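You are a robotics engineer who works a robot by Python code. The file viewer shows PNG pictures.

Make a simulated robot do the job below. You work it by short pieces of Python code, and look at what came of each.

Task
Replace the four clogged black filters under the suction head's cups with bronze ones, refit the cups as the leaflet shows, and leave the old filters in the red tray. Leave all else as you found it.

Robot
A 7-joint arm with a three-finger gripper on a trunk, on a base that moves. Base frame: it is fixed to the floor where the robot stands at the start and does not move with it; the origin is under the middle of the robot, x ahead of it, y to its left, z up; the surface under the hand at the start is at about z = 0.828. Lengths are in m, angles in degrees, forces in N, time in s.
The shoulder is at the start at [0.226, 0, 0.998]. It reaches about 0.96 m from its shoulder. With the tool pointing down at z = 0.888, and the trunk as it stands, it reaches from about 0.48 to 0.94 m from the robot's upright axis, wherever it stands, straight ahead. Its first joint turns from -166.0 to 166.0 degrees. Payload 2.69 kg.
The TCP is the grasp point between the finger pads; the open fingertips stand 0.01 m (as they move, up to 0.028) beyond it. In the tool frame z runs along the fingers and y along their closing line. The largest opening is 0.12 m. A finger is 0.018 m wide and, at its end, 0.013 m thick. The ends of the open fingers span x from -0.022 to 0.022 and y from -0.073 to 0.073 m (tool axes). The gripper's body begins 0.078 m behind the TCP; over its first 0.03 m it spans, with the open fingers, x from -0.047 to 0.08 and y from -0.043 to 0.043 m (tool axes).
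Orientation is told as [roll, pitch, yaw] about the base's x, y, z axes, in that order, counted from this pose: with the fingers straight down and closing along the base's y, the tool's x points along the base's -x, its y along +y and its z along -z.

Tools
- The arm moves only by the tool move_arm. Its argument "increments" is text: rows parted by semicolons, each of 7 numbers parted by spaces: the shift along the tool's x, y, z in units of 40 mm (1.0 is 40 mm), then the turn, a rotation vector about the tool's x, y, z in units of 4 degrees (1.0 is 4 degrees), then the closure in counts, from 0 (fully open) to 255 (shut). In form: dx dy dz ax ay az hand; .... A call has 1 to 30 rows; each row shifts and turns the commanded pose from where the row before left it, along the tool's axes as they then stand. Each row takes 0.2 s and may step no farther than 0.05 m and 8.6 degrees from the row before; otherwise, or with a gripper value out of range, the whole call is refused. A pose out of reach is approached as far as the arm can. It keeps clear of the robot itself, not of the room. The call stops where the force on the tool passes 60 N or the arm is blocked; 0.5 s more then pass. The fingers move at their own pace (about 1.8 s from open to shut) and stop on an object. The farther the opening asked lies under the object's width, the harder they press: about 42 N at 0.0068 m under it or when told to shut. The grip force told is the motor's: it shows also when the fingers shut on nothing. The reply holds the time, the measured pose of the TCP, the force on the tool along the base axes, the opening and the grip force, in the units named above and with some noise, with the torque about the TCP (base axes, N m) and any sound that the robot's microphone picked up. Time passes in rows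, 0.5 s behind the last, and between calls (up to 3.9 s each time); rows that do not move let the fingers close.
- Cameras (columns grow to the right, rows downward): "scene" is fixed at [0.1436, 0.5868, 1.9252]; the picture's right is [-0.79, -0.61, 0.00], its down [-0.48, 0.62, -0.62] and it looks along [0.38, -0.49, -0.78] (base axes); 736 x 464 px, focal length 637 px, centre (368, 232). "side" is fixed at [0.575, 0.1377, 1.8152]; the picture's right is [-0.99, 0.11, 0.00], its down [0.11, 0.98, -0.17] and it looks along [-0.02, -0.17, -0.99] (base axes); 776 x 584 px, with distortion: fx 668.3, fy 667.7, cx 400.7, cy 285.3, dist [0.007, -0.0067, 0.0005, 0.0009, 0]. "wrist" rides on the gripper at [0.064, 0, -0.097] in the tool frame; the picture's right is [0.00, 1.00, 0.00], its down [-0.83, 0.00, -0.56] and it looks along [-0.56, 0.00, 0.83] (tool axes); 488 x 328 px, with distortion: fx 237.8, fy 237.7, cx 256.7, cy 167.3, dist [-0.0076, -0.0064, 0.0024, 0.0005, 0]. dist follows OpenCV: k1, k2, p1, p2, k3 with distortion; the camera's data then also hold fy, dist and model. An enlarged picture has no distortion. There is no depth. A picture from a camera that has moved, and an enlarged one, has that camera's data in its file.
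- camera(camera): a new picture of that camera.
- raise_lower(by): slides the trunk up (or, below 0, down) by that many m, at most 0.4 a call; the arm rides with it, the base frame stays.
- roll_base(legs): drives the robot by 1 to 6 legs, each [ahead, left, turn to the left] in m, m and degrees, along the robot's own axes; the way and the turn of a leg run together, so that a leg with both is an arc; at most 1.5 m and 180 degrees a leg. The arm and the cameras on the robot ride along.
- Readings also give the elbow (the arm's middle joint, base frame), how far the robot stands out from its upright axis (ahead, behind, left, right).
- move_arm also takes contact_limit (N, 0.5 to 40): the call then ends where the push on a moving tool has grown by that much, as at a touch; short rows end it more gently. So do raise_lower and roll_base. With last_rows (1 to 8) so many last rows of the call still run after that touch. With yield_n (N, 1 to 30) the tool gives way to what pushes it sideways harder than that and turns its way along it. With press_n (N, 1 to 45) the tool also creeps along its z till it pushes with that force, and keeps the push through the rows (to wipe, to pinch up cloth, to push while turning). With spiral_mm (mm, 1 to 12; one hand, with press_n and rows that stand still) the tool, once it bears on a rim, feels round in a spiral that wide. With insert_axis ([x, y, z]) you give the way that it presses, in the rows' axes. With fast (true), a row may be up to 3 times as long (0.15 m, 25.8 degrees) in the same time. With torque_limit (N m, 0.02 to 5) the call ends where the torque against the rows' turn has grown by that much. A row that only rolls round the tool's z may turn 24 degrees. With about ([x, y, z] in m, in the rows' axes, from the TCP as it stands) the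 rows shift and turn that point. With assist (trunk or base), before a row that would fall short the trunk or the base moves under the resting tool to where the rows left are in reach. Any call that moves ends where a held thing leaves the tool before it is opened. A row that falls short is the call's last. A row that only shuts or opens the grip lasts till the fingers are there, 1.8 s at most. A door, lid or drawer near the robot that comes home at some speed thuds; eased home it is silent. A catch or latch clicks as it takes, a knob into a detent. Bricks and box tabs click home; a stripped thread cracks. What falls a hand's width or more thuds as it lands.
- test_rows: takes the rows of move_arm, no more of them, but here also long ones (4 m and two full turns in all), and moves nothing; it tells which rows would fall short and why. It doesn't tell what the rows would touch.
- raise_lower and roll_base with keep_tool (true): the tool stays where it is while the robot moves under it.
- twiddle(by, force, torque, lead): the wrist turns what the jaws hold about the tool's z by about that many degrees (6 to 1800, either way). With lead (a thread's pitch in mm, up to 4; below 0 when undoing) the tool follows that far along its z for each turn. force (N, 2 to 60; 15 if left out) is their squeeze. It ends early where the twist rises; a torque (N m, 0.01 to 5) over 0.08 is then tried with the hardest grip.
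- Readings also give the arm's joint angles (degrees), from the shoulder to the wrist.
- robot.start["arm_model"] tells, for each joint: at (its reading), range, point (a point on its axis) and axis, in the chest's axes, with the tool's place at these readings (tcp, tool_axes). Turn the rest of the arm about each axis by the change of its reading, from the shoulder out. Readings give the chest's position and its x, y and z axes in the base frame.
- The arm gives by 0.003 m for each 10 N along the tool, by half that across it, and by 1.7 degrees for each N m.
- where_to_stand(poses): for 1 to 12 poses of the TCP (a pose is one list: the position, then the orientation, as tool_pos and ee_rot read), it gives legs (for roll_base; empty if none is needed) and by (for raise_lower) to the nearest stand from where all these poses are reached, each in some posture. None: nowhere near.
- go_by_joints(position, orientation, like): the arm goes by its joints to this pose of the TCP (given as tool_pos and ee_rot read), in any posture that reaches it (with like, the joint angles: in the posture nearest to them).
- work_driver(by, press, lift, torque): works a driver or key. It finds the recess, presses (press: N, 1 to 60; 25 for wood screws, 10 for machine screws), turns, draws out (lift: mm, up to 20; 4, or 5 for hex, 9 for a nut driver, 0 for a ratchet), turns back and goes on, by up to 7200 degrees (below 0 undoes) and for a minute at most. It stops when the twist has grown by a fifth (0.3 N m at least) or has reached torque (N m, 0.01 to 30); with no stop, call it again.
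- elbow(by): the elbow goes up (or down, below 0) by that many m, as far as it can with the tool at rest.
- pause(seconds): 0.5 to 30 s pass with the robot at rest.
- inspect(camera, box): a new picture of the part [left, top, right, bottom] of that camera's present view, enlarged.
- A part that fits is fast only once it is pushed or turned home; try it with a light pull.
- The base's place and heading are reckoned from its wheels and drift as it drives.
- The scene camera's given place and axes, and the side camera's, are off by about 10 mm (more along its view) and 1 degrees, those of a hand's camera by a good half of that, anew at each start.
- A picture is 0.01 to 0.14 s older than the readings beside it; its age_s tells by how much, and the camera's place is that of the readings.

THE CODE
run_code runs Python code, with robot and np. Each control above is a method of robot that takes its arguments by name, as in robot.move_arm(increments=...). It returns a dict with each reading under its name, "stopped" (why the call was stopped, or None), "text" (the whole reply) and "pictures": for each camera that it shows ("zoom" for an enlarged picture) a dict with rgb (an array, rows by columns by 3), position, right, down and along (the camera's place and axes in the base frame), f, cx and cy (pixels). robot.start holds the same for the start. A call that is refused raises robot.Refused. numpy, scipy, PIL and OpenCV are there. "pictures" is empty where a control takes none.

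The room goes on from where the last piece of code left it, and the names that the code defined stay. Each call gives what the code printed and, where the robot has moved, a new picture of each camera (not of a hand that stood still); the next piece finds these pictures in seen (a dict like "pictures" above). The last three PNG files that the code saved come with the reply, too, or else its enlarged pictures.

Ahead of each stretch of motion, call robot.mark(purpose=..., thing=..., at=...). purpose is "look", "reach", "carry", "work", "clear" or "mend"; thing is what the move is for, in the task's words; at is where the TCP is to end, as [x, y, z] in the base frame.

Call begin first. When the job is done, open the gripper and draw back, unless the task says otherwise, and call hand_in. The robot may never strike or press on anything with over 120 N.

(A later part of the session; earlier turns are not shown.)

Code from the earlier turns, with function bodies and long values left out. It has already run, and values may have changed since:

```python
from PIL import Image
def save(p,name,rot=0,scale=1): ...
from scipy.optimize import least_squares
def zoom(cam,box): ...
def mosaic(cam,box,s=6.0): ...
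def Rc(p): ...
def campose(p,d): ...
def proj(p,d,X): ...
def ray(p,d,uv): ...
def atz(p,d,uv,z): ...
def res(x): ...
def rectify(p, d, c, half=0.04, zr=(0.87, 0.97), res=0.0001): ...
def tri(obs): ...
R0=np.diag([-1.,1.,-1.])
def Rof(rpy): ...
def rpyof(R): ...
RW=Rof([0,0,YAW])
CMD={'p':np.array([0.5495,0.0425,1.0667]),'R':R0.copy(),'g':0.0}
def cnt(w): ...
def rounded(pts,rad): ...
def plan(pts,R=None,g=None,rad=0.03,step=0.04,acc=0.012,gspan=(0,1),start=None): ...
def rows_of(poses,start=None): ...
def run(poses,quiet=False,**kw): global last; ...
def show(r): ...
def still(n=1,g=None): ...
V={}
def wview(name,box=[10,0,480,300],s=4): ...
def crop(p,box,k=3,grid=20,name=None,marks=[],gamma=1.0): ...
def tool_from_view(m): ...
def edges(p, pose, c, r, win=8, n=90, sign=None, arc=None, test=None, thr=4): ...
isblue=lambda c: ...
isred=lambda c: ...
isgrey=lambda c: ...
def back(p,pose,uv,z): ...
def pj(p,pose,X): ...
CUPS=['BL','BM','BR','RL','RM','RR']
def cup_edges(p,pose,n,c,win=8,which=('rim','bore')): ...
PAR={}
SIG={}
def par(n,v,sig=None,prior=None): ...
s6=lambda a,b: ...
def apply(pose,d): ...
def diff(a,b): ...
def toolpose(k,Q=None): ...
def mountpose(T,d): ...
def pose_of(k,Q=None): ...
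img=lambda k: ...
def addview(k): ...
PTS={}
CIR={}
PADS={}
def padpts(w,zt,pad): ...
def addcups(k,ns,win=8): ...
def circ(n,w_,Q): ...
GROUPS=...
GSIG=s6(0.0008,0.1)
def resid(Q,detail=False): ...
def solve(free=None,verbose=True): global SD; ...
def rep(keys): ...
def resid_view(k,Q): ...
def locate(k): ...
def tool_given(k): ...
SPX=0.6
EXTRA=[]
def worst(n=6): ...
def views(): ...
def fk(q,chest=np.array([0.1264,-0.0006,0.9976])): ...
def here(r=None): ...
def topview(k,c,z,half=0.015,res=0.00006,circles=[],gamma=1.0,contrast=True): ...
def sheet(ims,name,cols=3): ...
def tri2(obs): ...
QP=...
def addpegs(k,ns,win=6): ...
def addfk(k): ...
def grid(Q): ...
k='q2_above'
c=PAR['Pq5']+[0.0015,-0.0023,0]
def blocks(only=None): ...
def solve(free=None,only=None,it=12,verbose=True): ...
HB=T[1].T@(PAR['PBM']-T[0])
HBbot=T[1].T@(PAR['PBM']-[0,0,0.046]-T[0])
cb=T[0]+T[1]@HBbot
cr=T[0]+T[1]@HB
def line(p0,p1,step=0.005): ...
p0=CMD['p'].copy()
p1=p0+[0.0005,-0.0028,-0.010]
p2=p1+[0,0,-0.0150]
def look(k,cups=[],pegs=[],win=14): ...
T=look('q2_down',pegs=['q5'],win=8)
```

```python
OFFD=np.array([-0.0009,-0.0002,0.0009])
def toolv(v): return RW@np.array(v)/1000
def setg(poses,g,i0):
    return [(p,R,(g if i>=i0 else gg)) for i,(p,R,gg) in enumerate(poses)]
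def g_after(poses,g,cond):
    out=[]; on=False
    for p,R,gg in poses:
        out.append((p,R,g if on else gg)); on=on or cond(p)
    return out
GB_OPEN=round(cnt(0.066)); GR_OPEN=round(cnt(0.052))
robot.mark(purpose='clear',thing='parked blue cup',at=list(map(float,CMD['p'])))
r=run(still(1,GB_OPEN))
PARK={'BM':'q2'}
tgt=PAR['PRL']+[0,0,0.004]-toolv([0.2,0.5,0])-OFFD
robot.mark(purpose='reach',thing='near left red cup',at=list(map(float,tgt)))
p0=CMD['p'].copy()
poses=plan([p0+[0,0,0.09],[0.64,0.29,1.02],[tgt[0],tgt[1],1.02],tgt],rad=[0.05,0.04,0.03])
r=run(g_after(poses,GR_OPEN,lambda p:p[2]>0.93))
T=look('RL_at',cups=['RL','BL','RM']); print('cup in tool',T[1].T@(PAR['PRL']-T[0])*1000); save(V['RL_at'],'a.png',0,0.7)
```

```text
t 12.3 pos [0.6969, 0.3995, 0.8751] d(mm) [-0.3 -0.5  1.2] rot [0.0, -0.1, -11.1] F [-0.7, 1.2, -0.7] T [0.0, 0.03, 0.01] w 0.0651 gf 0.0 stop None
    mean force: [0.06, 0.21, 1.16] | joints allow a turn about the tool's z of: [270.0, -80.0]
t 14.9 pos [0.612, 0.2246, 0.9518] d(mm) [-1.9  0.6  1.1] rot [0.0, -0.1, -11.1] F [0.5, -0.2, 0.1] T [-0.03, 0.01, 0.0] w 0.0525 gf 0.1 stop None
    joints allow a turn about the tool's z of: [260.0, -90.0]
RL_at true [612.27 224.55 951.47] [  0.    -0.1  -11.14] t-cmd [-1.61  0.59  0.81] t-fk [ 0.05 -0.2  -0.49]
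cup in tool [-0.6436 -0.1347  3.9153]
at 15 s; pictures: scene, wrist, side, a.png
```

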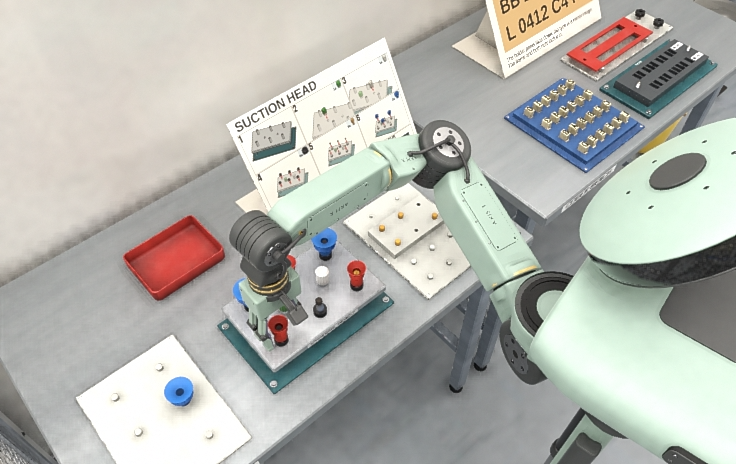

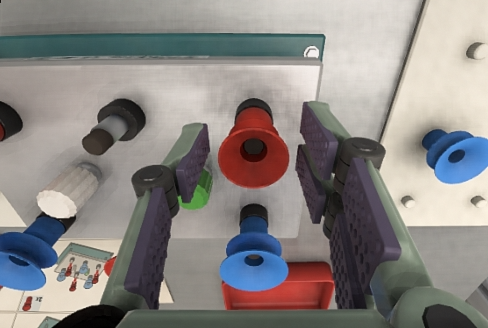

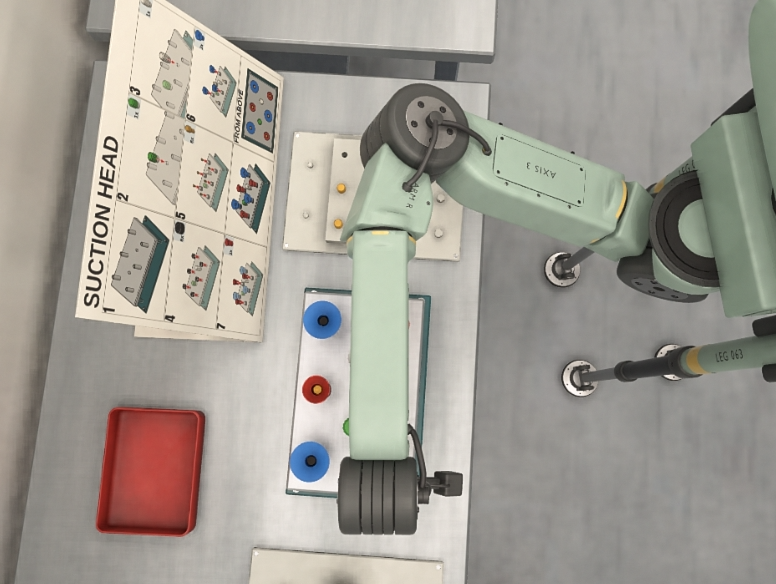

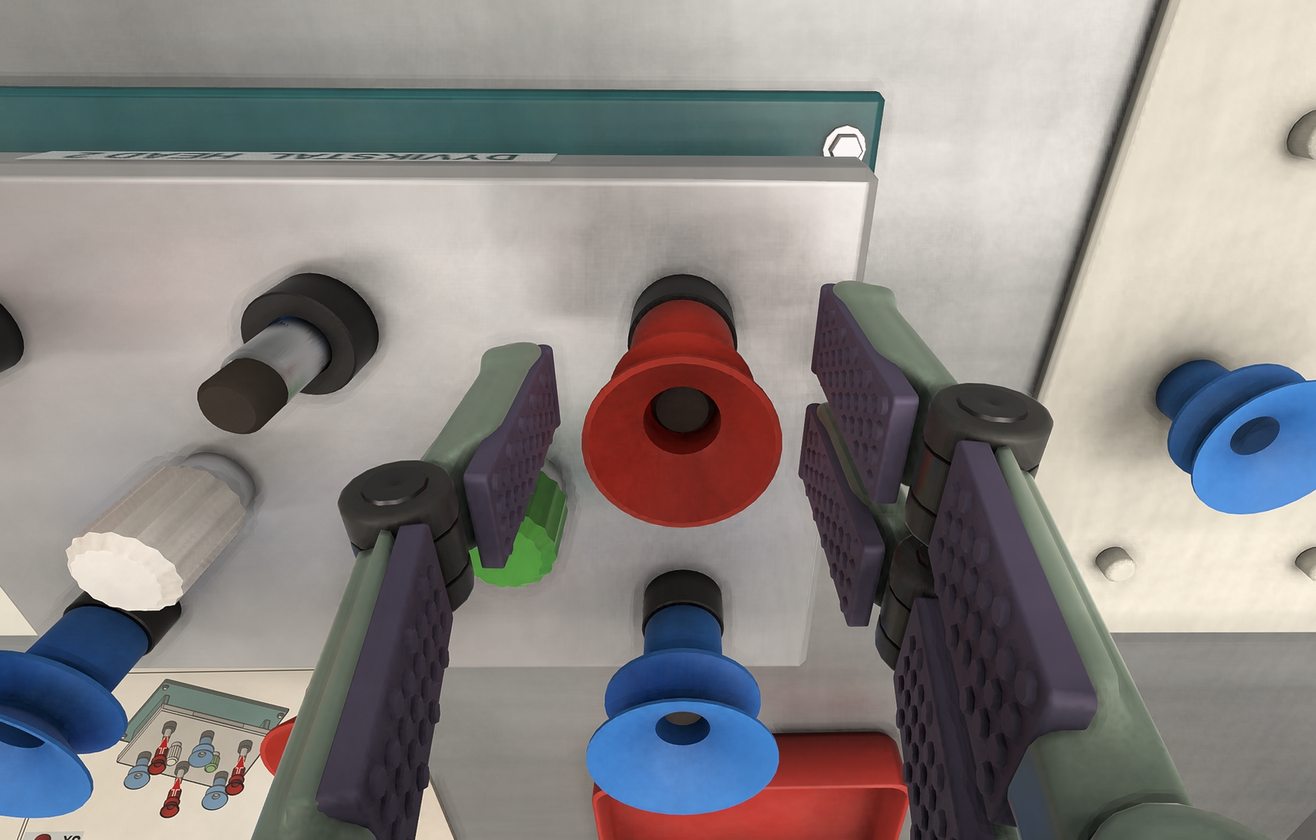

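```python
def held_cup(k,typ,guess=(0.0003,0.0006,0.0042)):
    p=img(k); pose=mountpose((np.zeros(3),R0),PAR['mount'])   # a frame in which the tool points straight down
    c=R0@np.array(guess); ax=np.zeros(2); rr,dd,rb=PAR['cup'+typ]; col=isblue if typ=='B' else isred
    for win in (10,4):
        n_=np.array([ax[0],ax[1],1.]); n_/=np.linalg.norm(n_)
        e1=edges(p,pose,c,rr,win=win,arc=(0,60),n=180,test=lambda a,b:col(a) and (not col(b) or b.sum()<0.8*a.sum() or b.sum()>1.25*a.sum()))
        e2=edges(p,pose,c-n_*dd,rb,win=win,n=60,sign=1,test=lambda a,b:col(b) and a.sum()<0.85*b.sum(),thr=2)
        def f(x):
            n=np.array([x[3],x[4],1.]); n/=np.linalg.norm(n); out=[]
            for e,cc,r_ in ((e1,x[:3],rr),(e2,x[:3]-n*dd,rb)):
                v=back(p,pose,e,-1)-pose[0]; X=pose[0]+v*(((cc-pose[0])@n)/(v@n))[:,None]; out.append((np.linalg.norm(X-cc,axis=1)-r_)/0.00005)
            return np.r_[np.concatenate(out),x[3:]/0.05]
        s=least_squares(f,np.r_[c,ax],x_scale=[0.001]*3+[0.02]*2,loss='soft_l1'); c=s.x[:3]; ax=s.x[3:]
    n_=np.array([ax[0],ax[1],1.]); n_/=np.linalg.norm(n_)
    rim=R0@c; bot=R0@(c-n_*0.046); print(k,'held rim',np.round(rim*1000,2),'bottom',np.round(bot*1000,2),len(e1),len(e2),'rms %.2f'%np.median(np.abs(s.fun)))
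    return rim,bot
for k in ['BM_grip','BM_up','q2_above','q2_down']: held_cup(k,'B')
held_cup('RL_at','R')
def pull(n,k,wgrip):
    T=toolpose(k); d=PAR['P'+n]-toolv([0.2,0.55,0])-T[0]; d[2]=0
    p0=CMD['p']+d; g=round(cnt(wgrip))
    robot.mark(purpose='reach',thing=NAME[n],at=list(map(float,p0)))
    r=run([(p0,RW,CMD['g']),(p0,RW,g),(p0,RW,g)])
    robot.mark(purpose='work',thing='pull the '+NAME[n]+' off its stem',at=list(map(float,p0+[0,0,0.039])))
    return run([(p0+[0,0,z/1000],RW,g) for z in [2,5,9,14,19,24,29,34,39]],contact_limit=32)
NAME={'RL':'near left red cup','BM':'near middle blue cup','BL':'far left blue cup','BR':'far right blue cup'}
r=pull('RL','RL_at',0.025)
T=look('RL_up',cups=['BL','RM']); HELD=held_cup('RL_up','R'); save(V['RL_up'],'a.png',0,0.7)
```

```text
BM_grip held rim [0.41 0.61 4.26] bottom [ 0.33  0.81 50.26] 60 60 rms 0.38
BM_up held rim [0.45 0.61 4.28] bottom [ 0.36  0.8  50.28] 60 60 rms 0.38
q2_above held rim [0.44 0.61 4.23] bottom [ 0.49  0.79 50.23] 61 53 rms 0.50
q2_down held rim [0.33 0.56 4.3 ] bottom [ 0.53  0.9  50.3 ] 61 28 rms 0.47
RL_at held rim [-0.59 -0.14  3.91] bottom [-0.71 -0.13 49.91] 61 60 rms 0.21
t 16.2 pos [0.6133, 0.2245, 0.952] d(mm) [-1.3  1.4  1.3] rot [0.0, -0.1, -11.2] F [1.2, 0.1, -0.2] T [-0.01, -0.01, -0.03] w 0.0336 gf 40.7 stop None
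    mean force: [0.06, 0.73, 0.15] | joints allow a turn about the tool's z of: [260.0, -90.0]
t 18.4 pos [0.6153, 0.2227, 0.9902] d(mm) [ 0.7 -0.4  0.5] rot [0.0, -0.1, -11.2] F [0.6, 0.4, -0.3] T [-0.01, -0.02, 0.01] w 0.0336 gf 40.2 stop None
    joints allow a turn about the tool's z of: [260.0, -90.0] | heard: pop
RL_up true [614.7  222.96 989.98] [  0.    -0.09 -11.28] t-cmd [ 0.11 -0.16  0.32] t-fk [ 0.12 -0.1  -0.88]
RL_up held rim [0.48 0.61 3.23] bottom [ 0.68  0.58 49.23] 60 60 rms 0.34
at 18 s; pictures: scene, wrist, side, a.png
```

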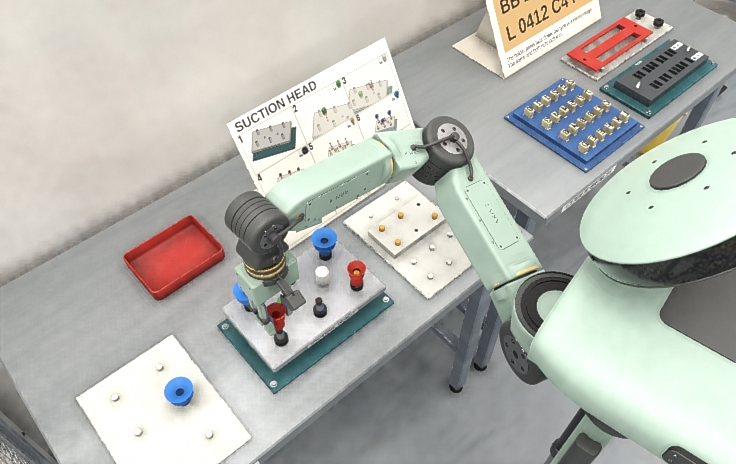

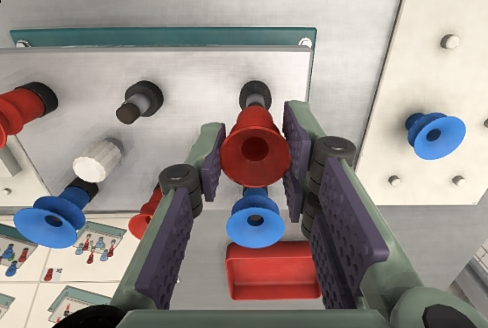

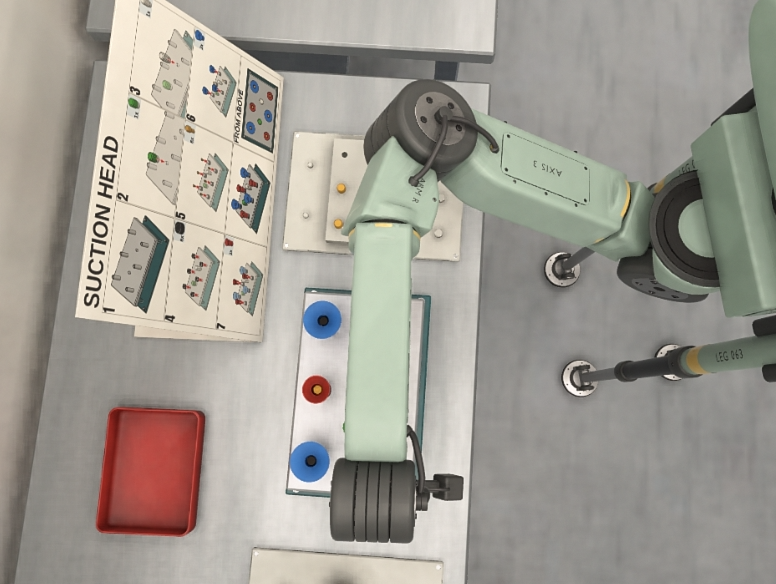

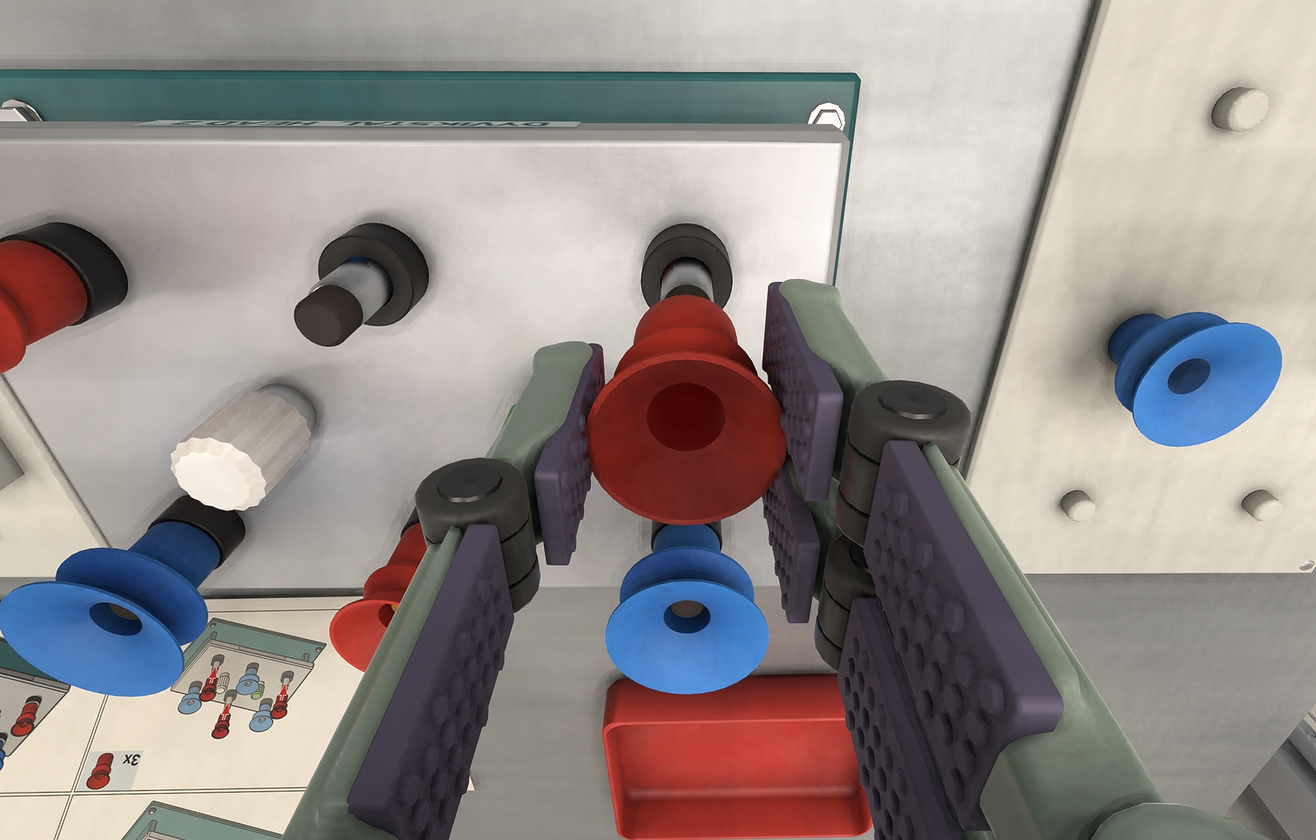

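```python
def to_peg(n,q,via,pegs,off=np.array([-0.0006,0.0003,0.0009])):
    c=PAR['P'+q]; tgt=c+[0,0,0.018]-RW@HELD[1]-off
    robot.mark(purpose='carry',thing=NAME[n]+' to a parking peg',at=list(map(float,tgt-[0,0,0.018])))
    p0=CMD['p'].copy()
    r=run(plan([np.array([p0[0],p0[1],1.03])]+via+[[tgt[0],tgt[1],0.96],tgt],rad=[0.025]+[0.06]*len(via)+[0.04]))
    k=q+'_above'; T=look(k,pegs=pegs,win=8); h=held_cup(k,n[0]); e=T[0]+T[1]@h[1]-c; print('cup bottom - peg',e*1000); save(V[k],'a.png',0,0.7)
    return e
e=to_peg('RL','q3',[[0.6125,0.37,1.03]],['q1','q4','q5'])
```

```text
t 21.0 pos [0.6117, 0.4173, 0.8926] d(mm) [-2.   0.   0.4] rot [0.1, -0.1, -11.2] F [-0.2, 0.2, -1.1] T [0.01, 0.01, -0.02] w 0.0336 gf 39.9 stop None
    joints allow a turn about the tool's z of: [260.0, -90.0]
q3_above q1 0; q3_above q4 4; q3_above q5 5; q3_above q1 0; q3_above q4 1; q3_above q5 3; q3_above true [612.22 416.71 892.65] [ -0.    -0.17 -11.24] t-cmd [-1.48 -0.58  0.43] t-fk [-0.15  0.41 -0.6 ]
q3_above held rim [0.32 0.59 3.34] bottom [ 0.8   0.62 49.34] 60 39 rms 0.32
cup bottom - peg [-0.8363 -0.8449 17.4273]
at 21 s; pictures: scene, wrist, side, a.png
```

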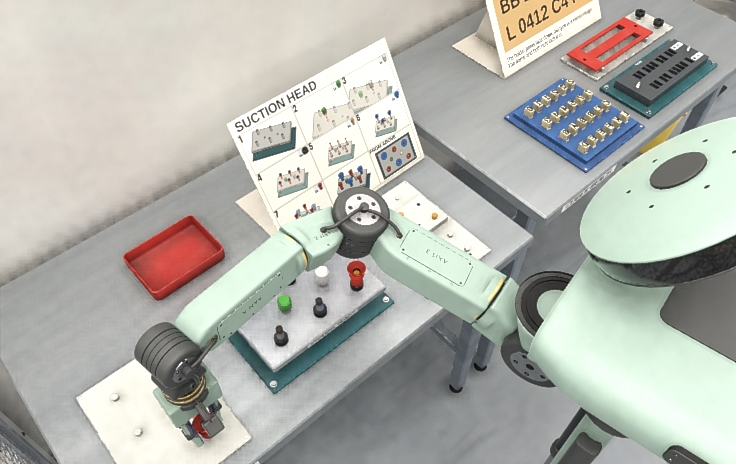

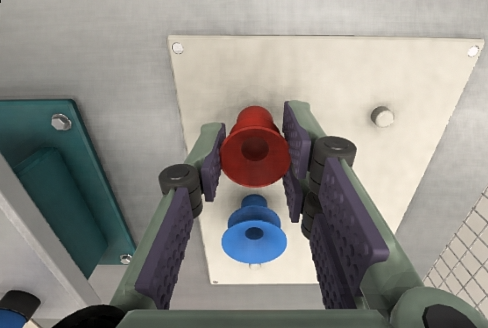

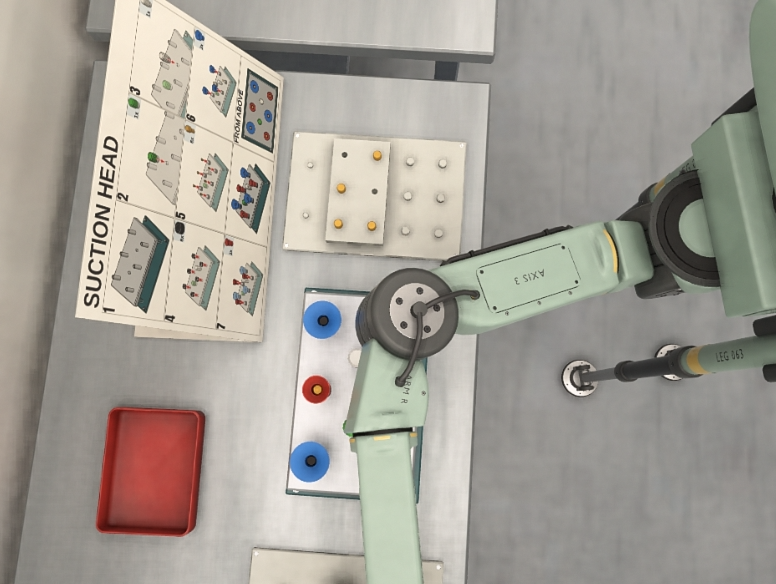

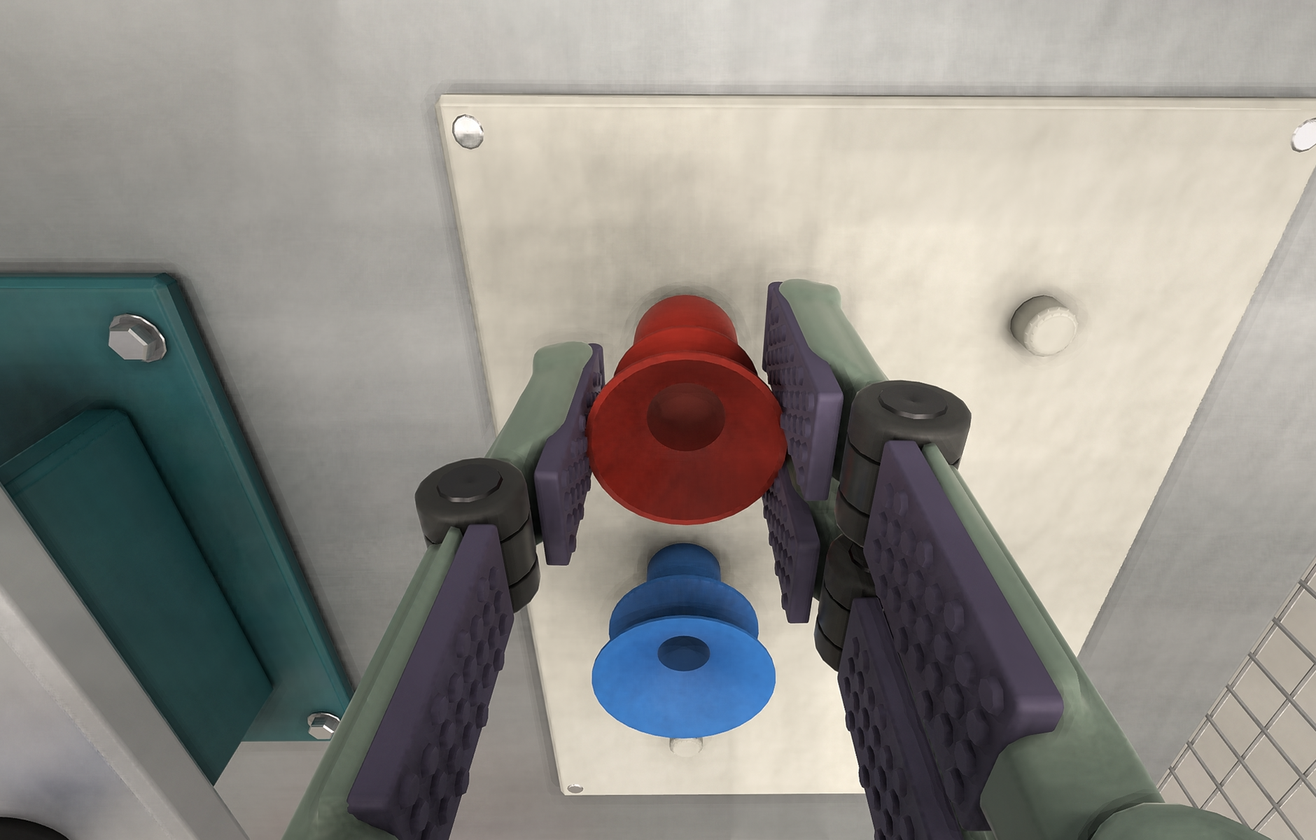

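```python
par('Pq6',PAR['Pq3']+PAR['Pq5']-PAR['Pq2'])
EXTRA.append((['Pq2','Pq3','Pq5','Pq6'],lambda Q:(Q['Pq6']-Q['Pq3']-Q['Pq5']+Q['Pq2'])/0.0001,('grid6',)))
k='q3_above'; PTS[k]={'Ls':np.array([468,131.5])/0.7,'Lf':np.array([575,789])/0.7}
solve(['T'+k],[k]); addpegs(k,['q6'],8); solve(['T'+k],[k]); addpegs(k,['q6'],4)
addpegs('RL_up',['q1','q3','q4'],6); addpegs('RL_at',['q1'],6)
par('PBq2',PAR['Pq2']+[0.0007,-0.001,0.046])
for kk in ['RL_up','RL_at','q3_above']: addcups(kk,['Bq2'],8)
solve(); worst(); rep(['mount','PBq2','Pq2','Pq3','fkoff']); FKOFF=PAR['fkoff']
T=toolpose(k); h=held_cup(k,'R'); e=T[0]+T[1]@h[1]-PAR['Pq3']; print('cup bottom - peg',e*1000, (T[0]-CMD['p'])*1000)
def lower(n,e,extra=0.0013):
    p0=CMD['p'].copy(); p1=p0+[-e[0],-e[1],-0.005]; p2=p0+[-e[0],-e[1],-e[2]-extra]
    robot.mark(purpose='carry',thing=NAME[n]+' to a parking peg',at=list(map(float,p2)))
    return run(line(p0,p1)+line(p1,p2,0.004),contact_limit=6)
if np.hypot(e[0],e[1])<0.003:
    r=lower('RL',e); T=look('q3_down',cups=['Bq2'],pegs=['q6'],win=8); h=held_cup('q3_down','R'); print('cup bottom - peg',(T[0]+T[1]@h[1]-PAR['Pq3'])*1000)
```

```text
cost 8.2 n 22 step 0.001
q3_above q6 27; cost 9.0 n 49 step 0.011
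q3_above q6 27; RL_up q1 27; RL_up q3 27; RL_up q4 27; RL_at q1 27; cost 154.0 n 4018 step 0.012
[(4.48, ('side0', 'RR', 'rim', 'rob')), (3.11, ('side0', 'BM', 'bore', 'rob')), (1.63, ('RL_up', 'RM', 'bore', 'rob')), (1.57, ('scene0', 'N1')), (1.55, ('BM_above', 'F1')), (1.49, ('scene0', 'N3'))]
mount [-0.11  1.38  0.06] [ 0.09  0.76 -0.18] sd [0.11 0.35 0.65]
PBq2 [696.68 400.94 871.64] [] sd [0.39 0.31 0.77]
Pq2 [695.91 401.97 826.57] [] sd [0.4  0.31 0.79]
Pq3 [612.4  418.08 826.6 ] [] sd [0.38 0.32 0.79]
fkoff [ 0.47 -0.21 -0.33] [] sd [0.29 0.29 0.29]
q3_above held rim [0.39 0.59 3.23] bottom [ 0.87  0.63 49.22] 60 39 rms 0.31
cup bottom - peg [-0.9028 -0.1311 16.4112] [-1.5966 -0.1151  0.0199]
t 22.6 pos [0.615, 0.4175, 0.8751] d(mm) [0.4 0.1 0.6] rot [0.1, -0.1, -11.2] F [-0.5, -0.2, 0.1] T [0.01, 0.02, 0.02] w 0.0336 gf 40.5 stop None
    joints allow a turn about the tool's z of: [260.0, -90.0]
q3_down q6 27; q3_down q6 27; q3_down true [614.26 417.63 874.92] [  0.05  -0.09 -11.2 ] t-cmd [-0.35  0.2   0.41] t-fk [ 0.13 -0.24 -1.42]
q3_down held rim [3.02 0.74 0.93] bottom [ 0.85  0.06 46.87] 61 0 rms 0.33
cup bottom - peg [ 1.1143 -0.1972  1.4492]
at 23 s; pictures: scene, wrist, side, 371_zoom.png, 372_zoom.png, 373_zoom.png
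```

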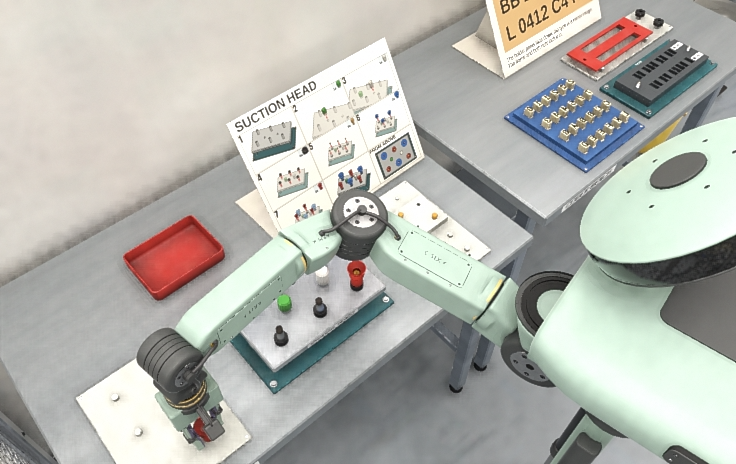

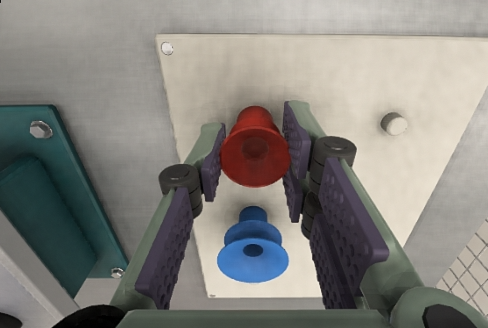

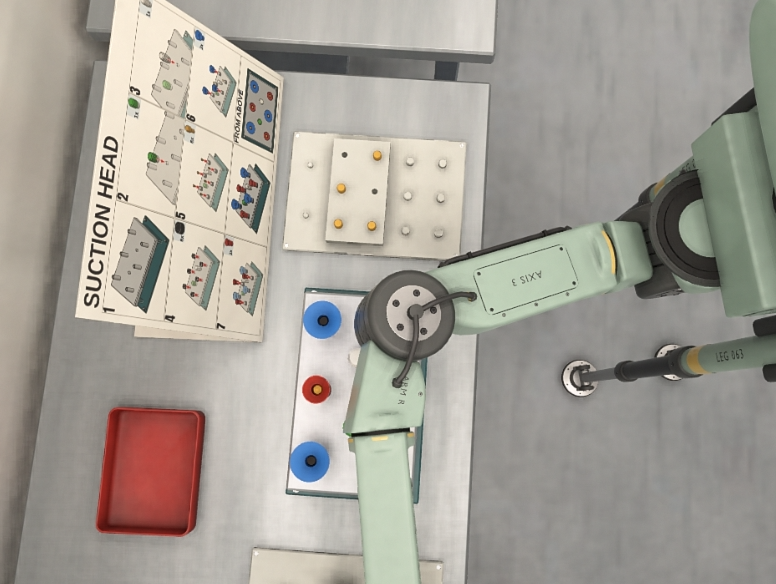

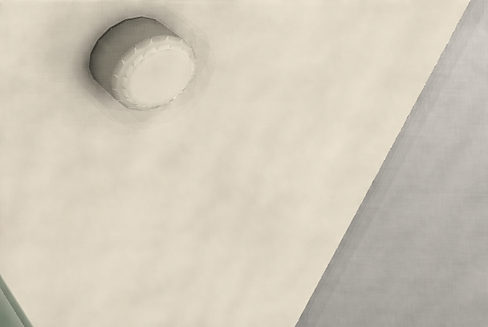

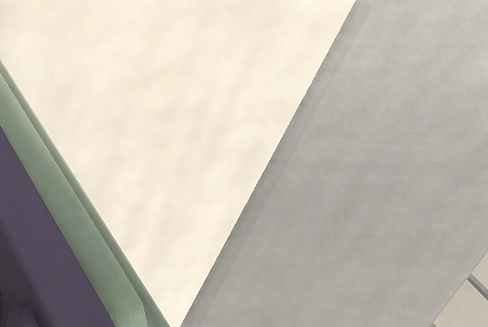

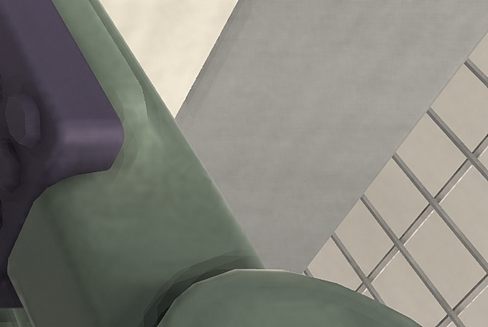

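```python
CL=0.045
robot.mark(purpose='clear',thing='parked red cup',at=list(map(float,CMD['p'])))
r=run(still(1,GR_OPEN)); PARK['RL']='q3'
OFFD=np.array([-0.0011,0.0002,0.0008])
tgt=PAR['PBL']+[0,0,0.004]-toolv([0.3,0.6,0])-OFFD
robot.mark(purpose='reach',thing=NAME['BL'],at=list(map(float,tgt)))
p0=CMD['p'].copy()
poses=plan([p0+[0,0,0.09],[0.675,0.28,1.02],[tgt[0],tgt[1],1.02],tgt],rad=[0.05,0.04,0.03])
r=run(g_after(poses,GB_OPEN,lambda p:p[2]>0.93))
T=look('BL_at',cups=['BL','RM','Bq2']); print('cup in tool',T[1].T@(PAR['PBL']-T[0])*1000); save(V['BL_at'],'a.png',0,0.7)
```

```text
t 23.3 pos [0.615, 0.4175, 0.8751] d(mm) [0.4 0.1 0.6] rot [0.1, -0.1, -11.2] F [-0.2, 0.2, -0.3] T [0.02, 0.0, 0.02] w 0.0525 gf 0.3 stop None
    mean force: [0.16, -0.01, 0.49] | joints allow a turn about the tool's z of: [260.0, -90.0]
t 26.1 pos [0.7082, 0.2056, 0.9524] d(mm) [-0.3  0.4  1.3] rot [0.1, -0.1, -10.8] F [0.2, 0.1, 0.7] T [0.0, -0.02, -0.02] w 0.0651 gf 0.1 stop None
    joints allow a turn about the tool's z of: [280.0, -70.0]
BL_at true [707.92 205.3  951.32] [  0.12  -0.11 -10.76] t-cmd [-0.57  0.07  0.26] t-fk [-0.33 -0.28 -1.71]
cup in tool [0.8508 0.625  3.4636]
at 26 s; pictures: scene, wrist, side, a.png
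```

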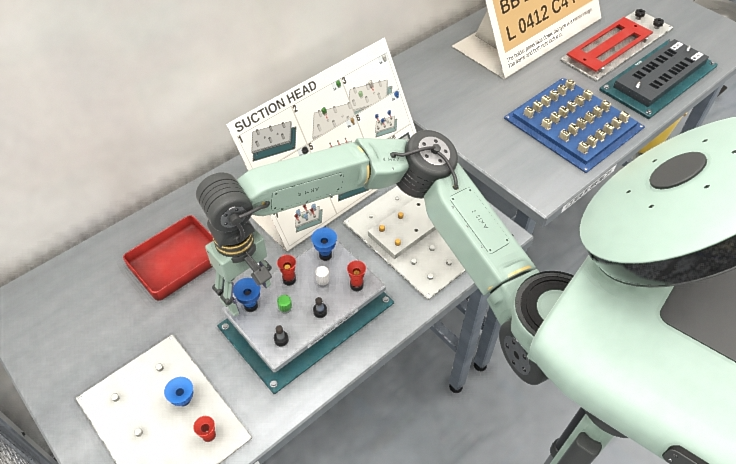

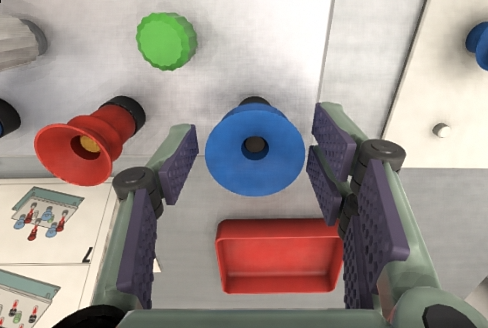

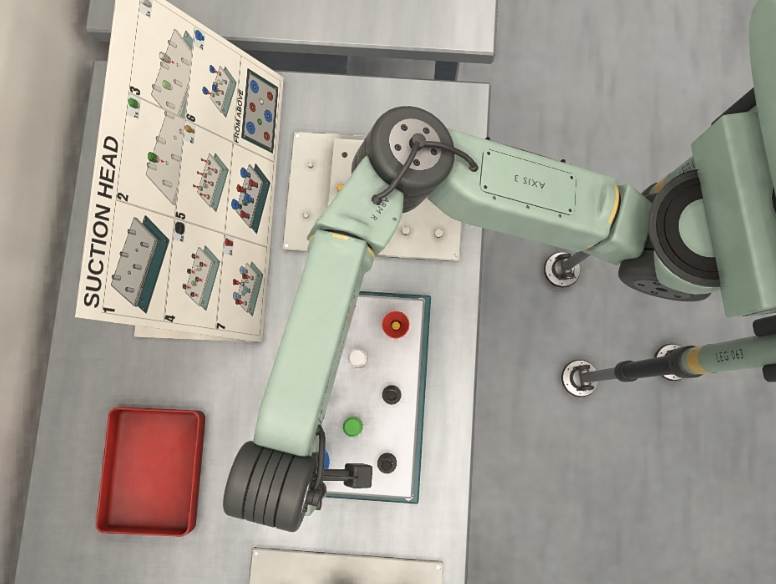

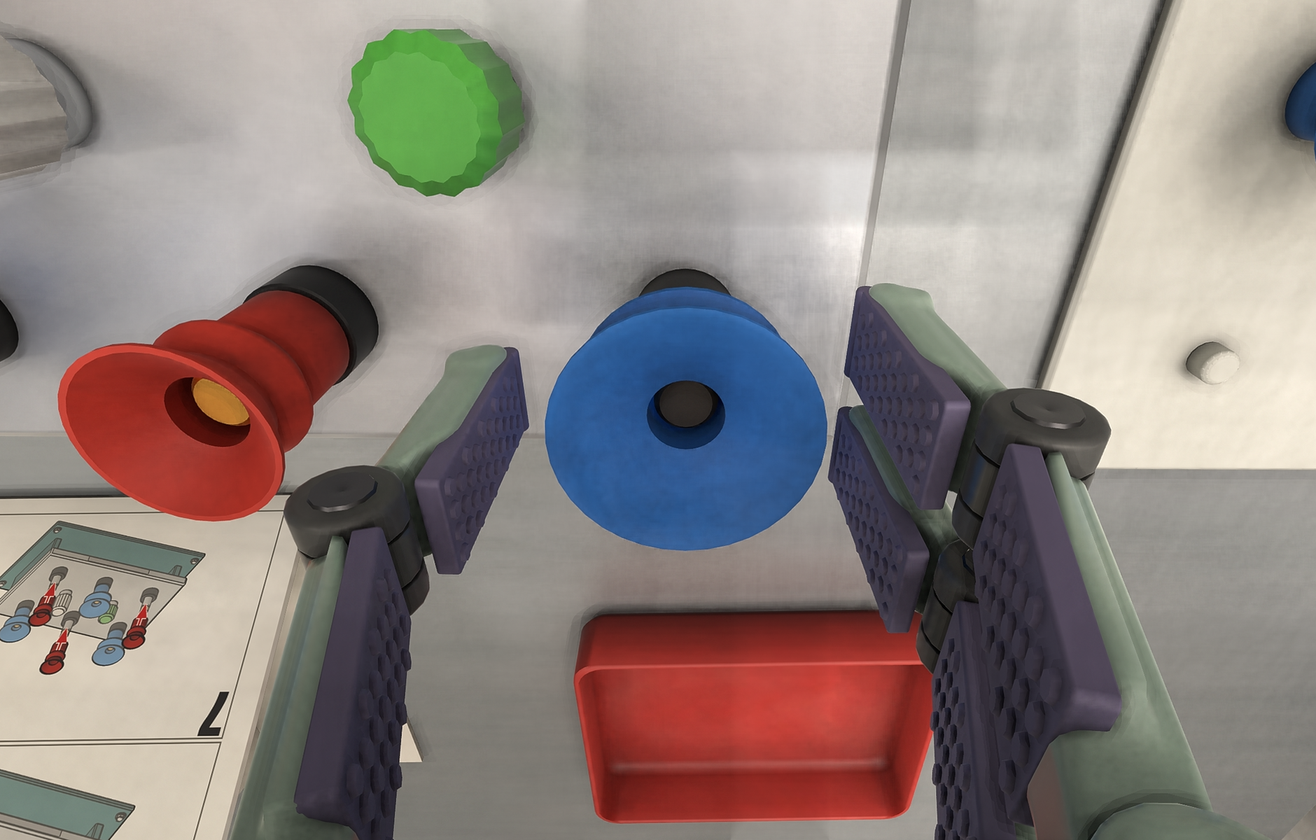

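```python
def held_ok(k,typ):
    h=held_cup(k,typ); 
    return h
def tiny(): Image.fromarray(np.zeros((8,8,3),np.uint8)).save('x.png')
r=pull('BL','BL_at',0.039)
assert r['stopped'] is None and 'pop' in r['text'] and 0.045<r['width']<0.051
T=look('BL_up',cups=['RM']); HELD=held_cup('BL_up','B')
def to_peg(n,q,via,pegs,cups=[],off=np.array([-0.0008,0.0002,0.0005])):
    c=PAR['P'+q]; tgt=c+[0,0,0.017]-RW@HELD[1]-off
    robot.mark(purpose='carry',thing=NAME[n]+' to a parking peg',at=list(map(float,tgt-[0,0,0.018])))
    p0=CMD['p'].copy()
    r=run(plan([np.array([p0[0],p0[1],1.03])]+via+[[tgt[0],tgt[1],0.97],tgt],rad=[0.025]+[0.06]*len(via)+[0.04]))
    k=q+'_above'; T=look(k,pegs=pegs,cups=cups,win=8); h=held_cup(k,n[0]); e=T[0]+T[1]@HELD[1]-c; e[2]+=0.001; print('cup bottom - peg',e*1000); save(V[k],'a.png',0,0.5)
    print('elbow',r['elbow'])
    return e
e=to_peg('BL','q5',[[0.712,0.42,1.03]],['q4','q1'],['Bq2'])
```

```text
t 27.4 pos [0.7059, 0.2056, 0.9516] d(mm) [-2.   0.2  0.5] rot [0.0, -0.1, -10.9] F [-2.7, -3.3, 0.2] T [-0.04, 0.02, 0.03] w 0.0477 gf 40.2 stop None
    mean force: [-1.95, -2.5, 0.32] | joints allow a turn about the tool's z of: [280.0, -70.0]
t 29.6 pos [0.7065, 0.2056, 0.9902] d(mm) [-1.4  0.2  0.1] rot [0.0, -0.1, -10.8] F [-0.6, 0.3, -0.9] T [0.0, 0.02, 0.0] w 0.0477 gf 40.2 stop None
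    joints allow a turn about the tool's z of: [280.0, -70.0] | heard: pop
BL_up true [706.87 205.38 990.46] [  0.04  -0.09 -10.86] t-cmd [-1.   -0.05  0.4 ] t-fk [-0.55  0.43 -1.15]
BL_up held rim [-0.04  0.66  2.96] bottom [-0.14  0.58 48.96] 61 60 rms 0.34
t 32.7 pos [0.7122, 0.4897, 0.892] d(mm) [-1.3  0.  -0. ] rot [0.0, -0.1, -10.8] F [-0.2, -0.1, -0.7] T [0.0, 0.02, 0.03] w 0.0477 gf 39.8 stop None
    joints allow a turn about the tool's z of: [280.0, -60.0]
q5_above q4 12; q5_above q1 0; q5_above q4 13; q5_above q1 0; q5_above true [712.74 489.56 892.47] [  0.08  -0.07 -10.83] t-cmd [-0.78 -0.13  0.44] t-fk [-0.31  0.37 -1.57]
q5_above held rim [-0.07  0.66  2.91] bottom [-0.03  0.59 48.91] 61 47 rms 0.47
cup bottom - peg [ 0.0959 -0.2746 17.9378]
elbow [0.5288, 0.1815, 1.0725]
at 33 s; pictures: scene, wrist, side, a.png
```

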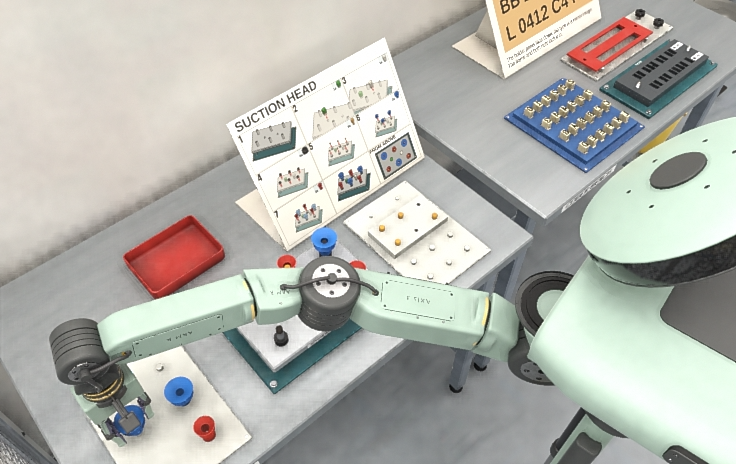

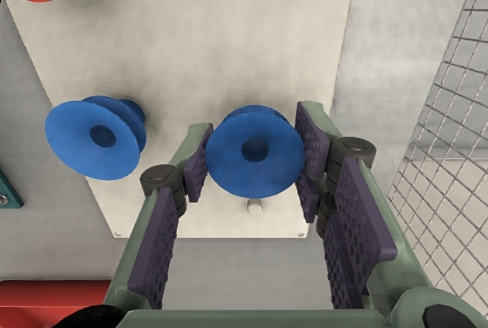

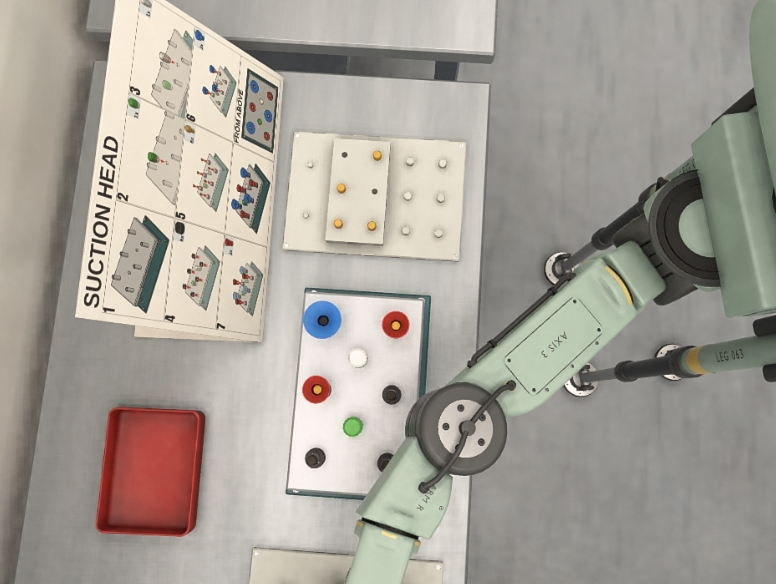

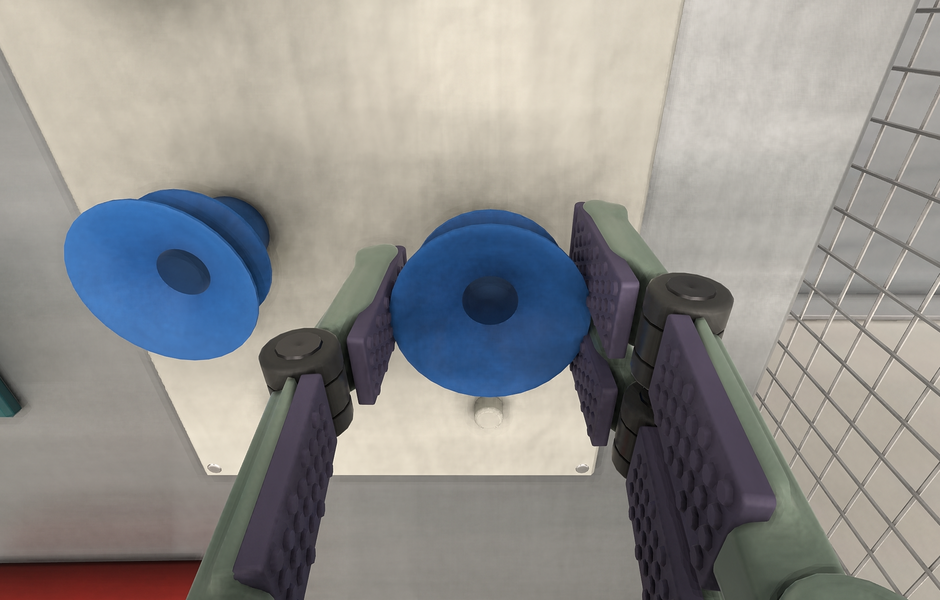

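```python
r=lower('BL',e,0.0008)
z=here()[0][2]; print(z)
assert z<0.8785 and r['ft_force'][2]<6
robot.mark(purpose='clear',thing='parked blue cup',at=list(map(float,CMD['p'])))
r=run(still(1,GB_OPEN)); PARK['BL']='q5'
OFFD=np.array([-0.0009,0.0002,0.0005])
tgt=PAR['PBR']+[0,0,0.004]-toolv([0.3,0.6,0])-OFFD
robot.mark(purpose='reach',thing=NAME['BR'],at=list(map(float,tgt)))
p0=CMD['p'].copy()
poses=plan([p0+[0,0,0.09],[0.70,0.31,1.02],[tgt[0],tgt[1],1.02],tgt],rad=[0.05,0.06,0.035])
r=run(poses)
T=look('BR_at',cups=['BR','RM']); print('cup in tool',T[1].T@(PAR['PBR']-T[0])*1000); save(V['BR_at'],'a.png',0,0.5)
```

```text
t 34.2 pos [0.7131, 0.4893, 0.8755] d(mm) [-0.3 -0.7  2.2] rot [0.0, -0.1, -10.8] F [0.6, -0.3, 0.6] T [0.03, 0.0, -0.01] w 0.0477 gf 40.0 stop None
    joints allow a turn about the tool's z of: [280.0, -60.0]
0.876057428112295
t 35.0 pos [0.7131, 0.4892, 0.8754] d(mm) [-0.3 -0.8  2.1] rot [0.0, -0.1, -10.8] F [-0.7, 0.1, -0.7] T [-0.04, -0.01, 0.0] w 0.0661 gf 0.1 stop None
    mean force: [-0.24, -0.31, 0.05] | joints allow a turn about the tool's z of: [280.0, -60.0]
t 39.0 pos [0.6752, 0.0289, 0.9506] d(mm) [ 1.   0.6 -0.7] rot [0.0, -0.1, -10.8] F [0.0, -0.2, 0.4] T [-0.02, 0.01, -0.02] w 0.0661 gf 0.1 stop None
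    joints allow a turn about the tool's z of: [290.0, -60.0]
BR_at true [674.09  28.04 950.82] [ -0.    -0.06 -10.76] t-cmd [-0.13 -0.25 -0.47] t-fk [0.11 0.18 0.27]
cup in tool [1.1388 0.898  3.0309]
at 39 s; pictures: scene, wrist, side, a.png
```

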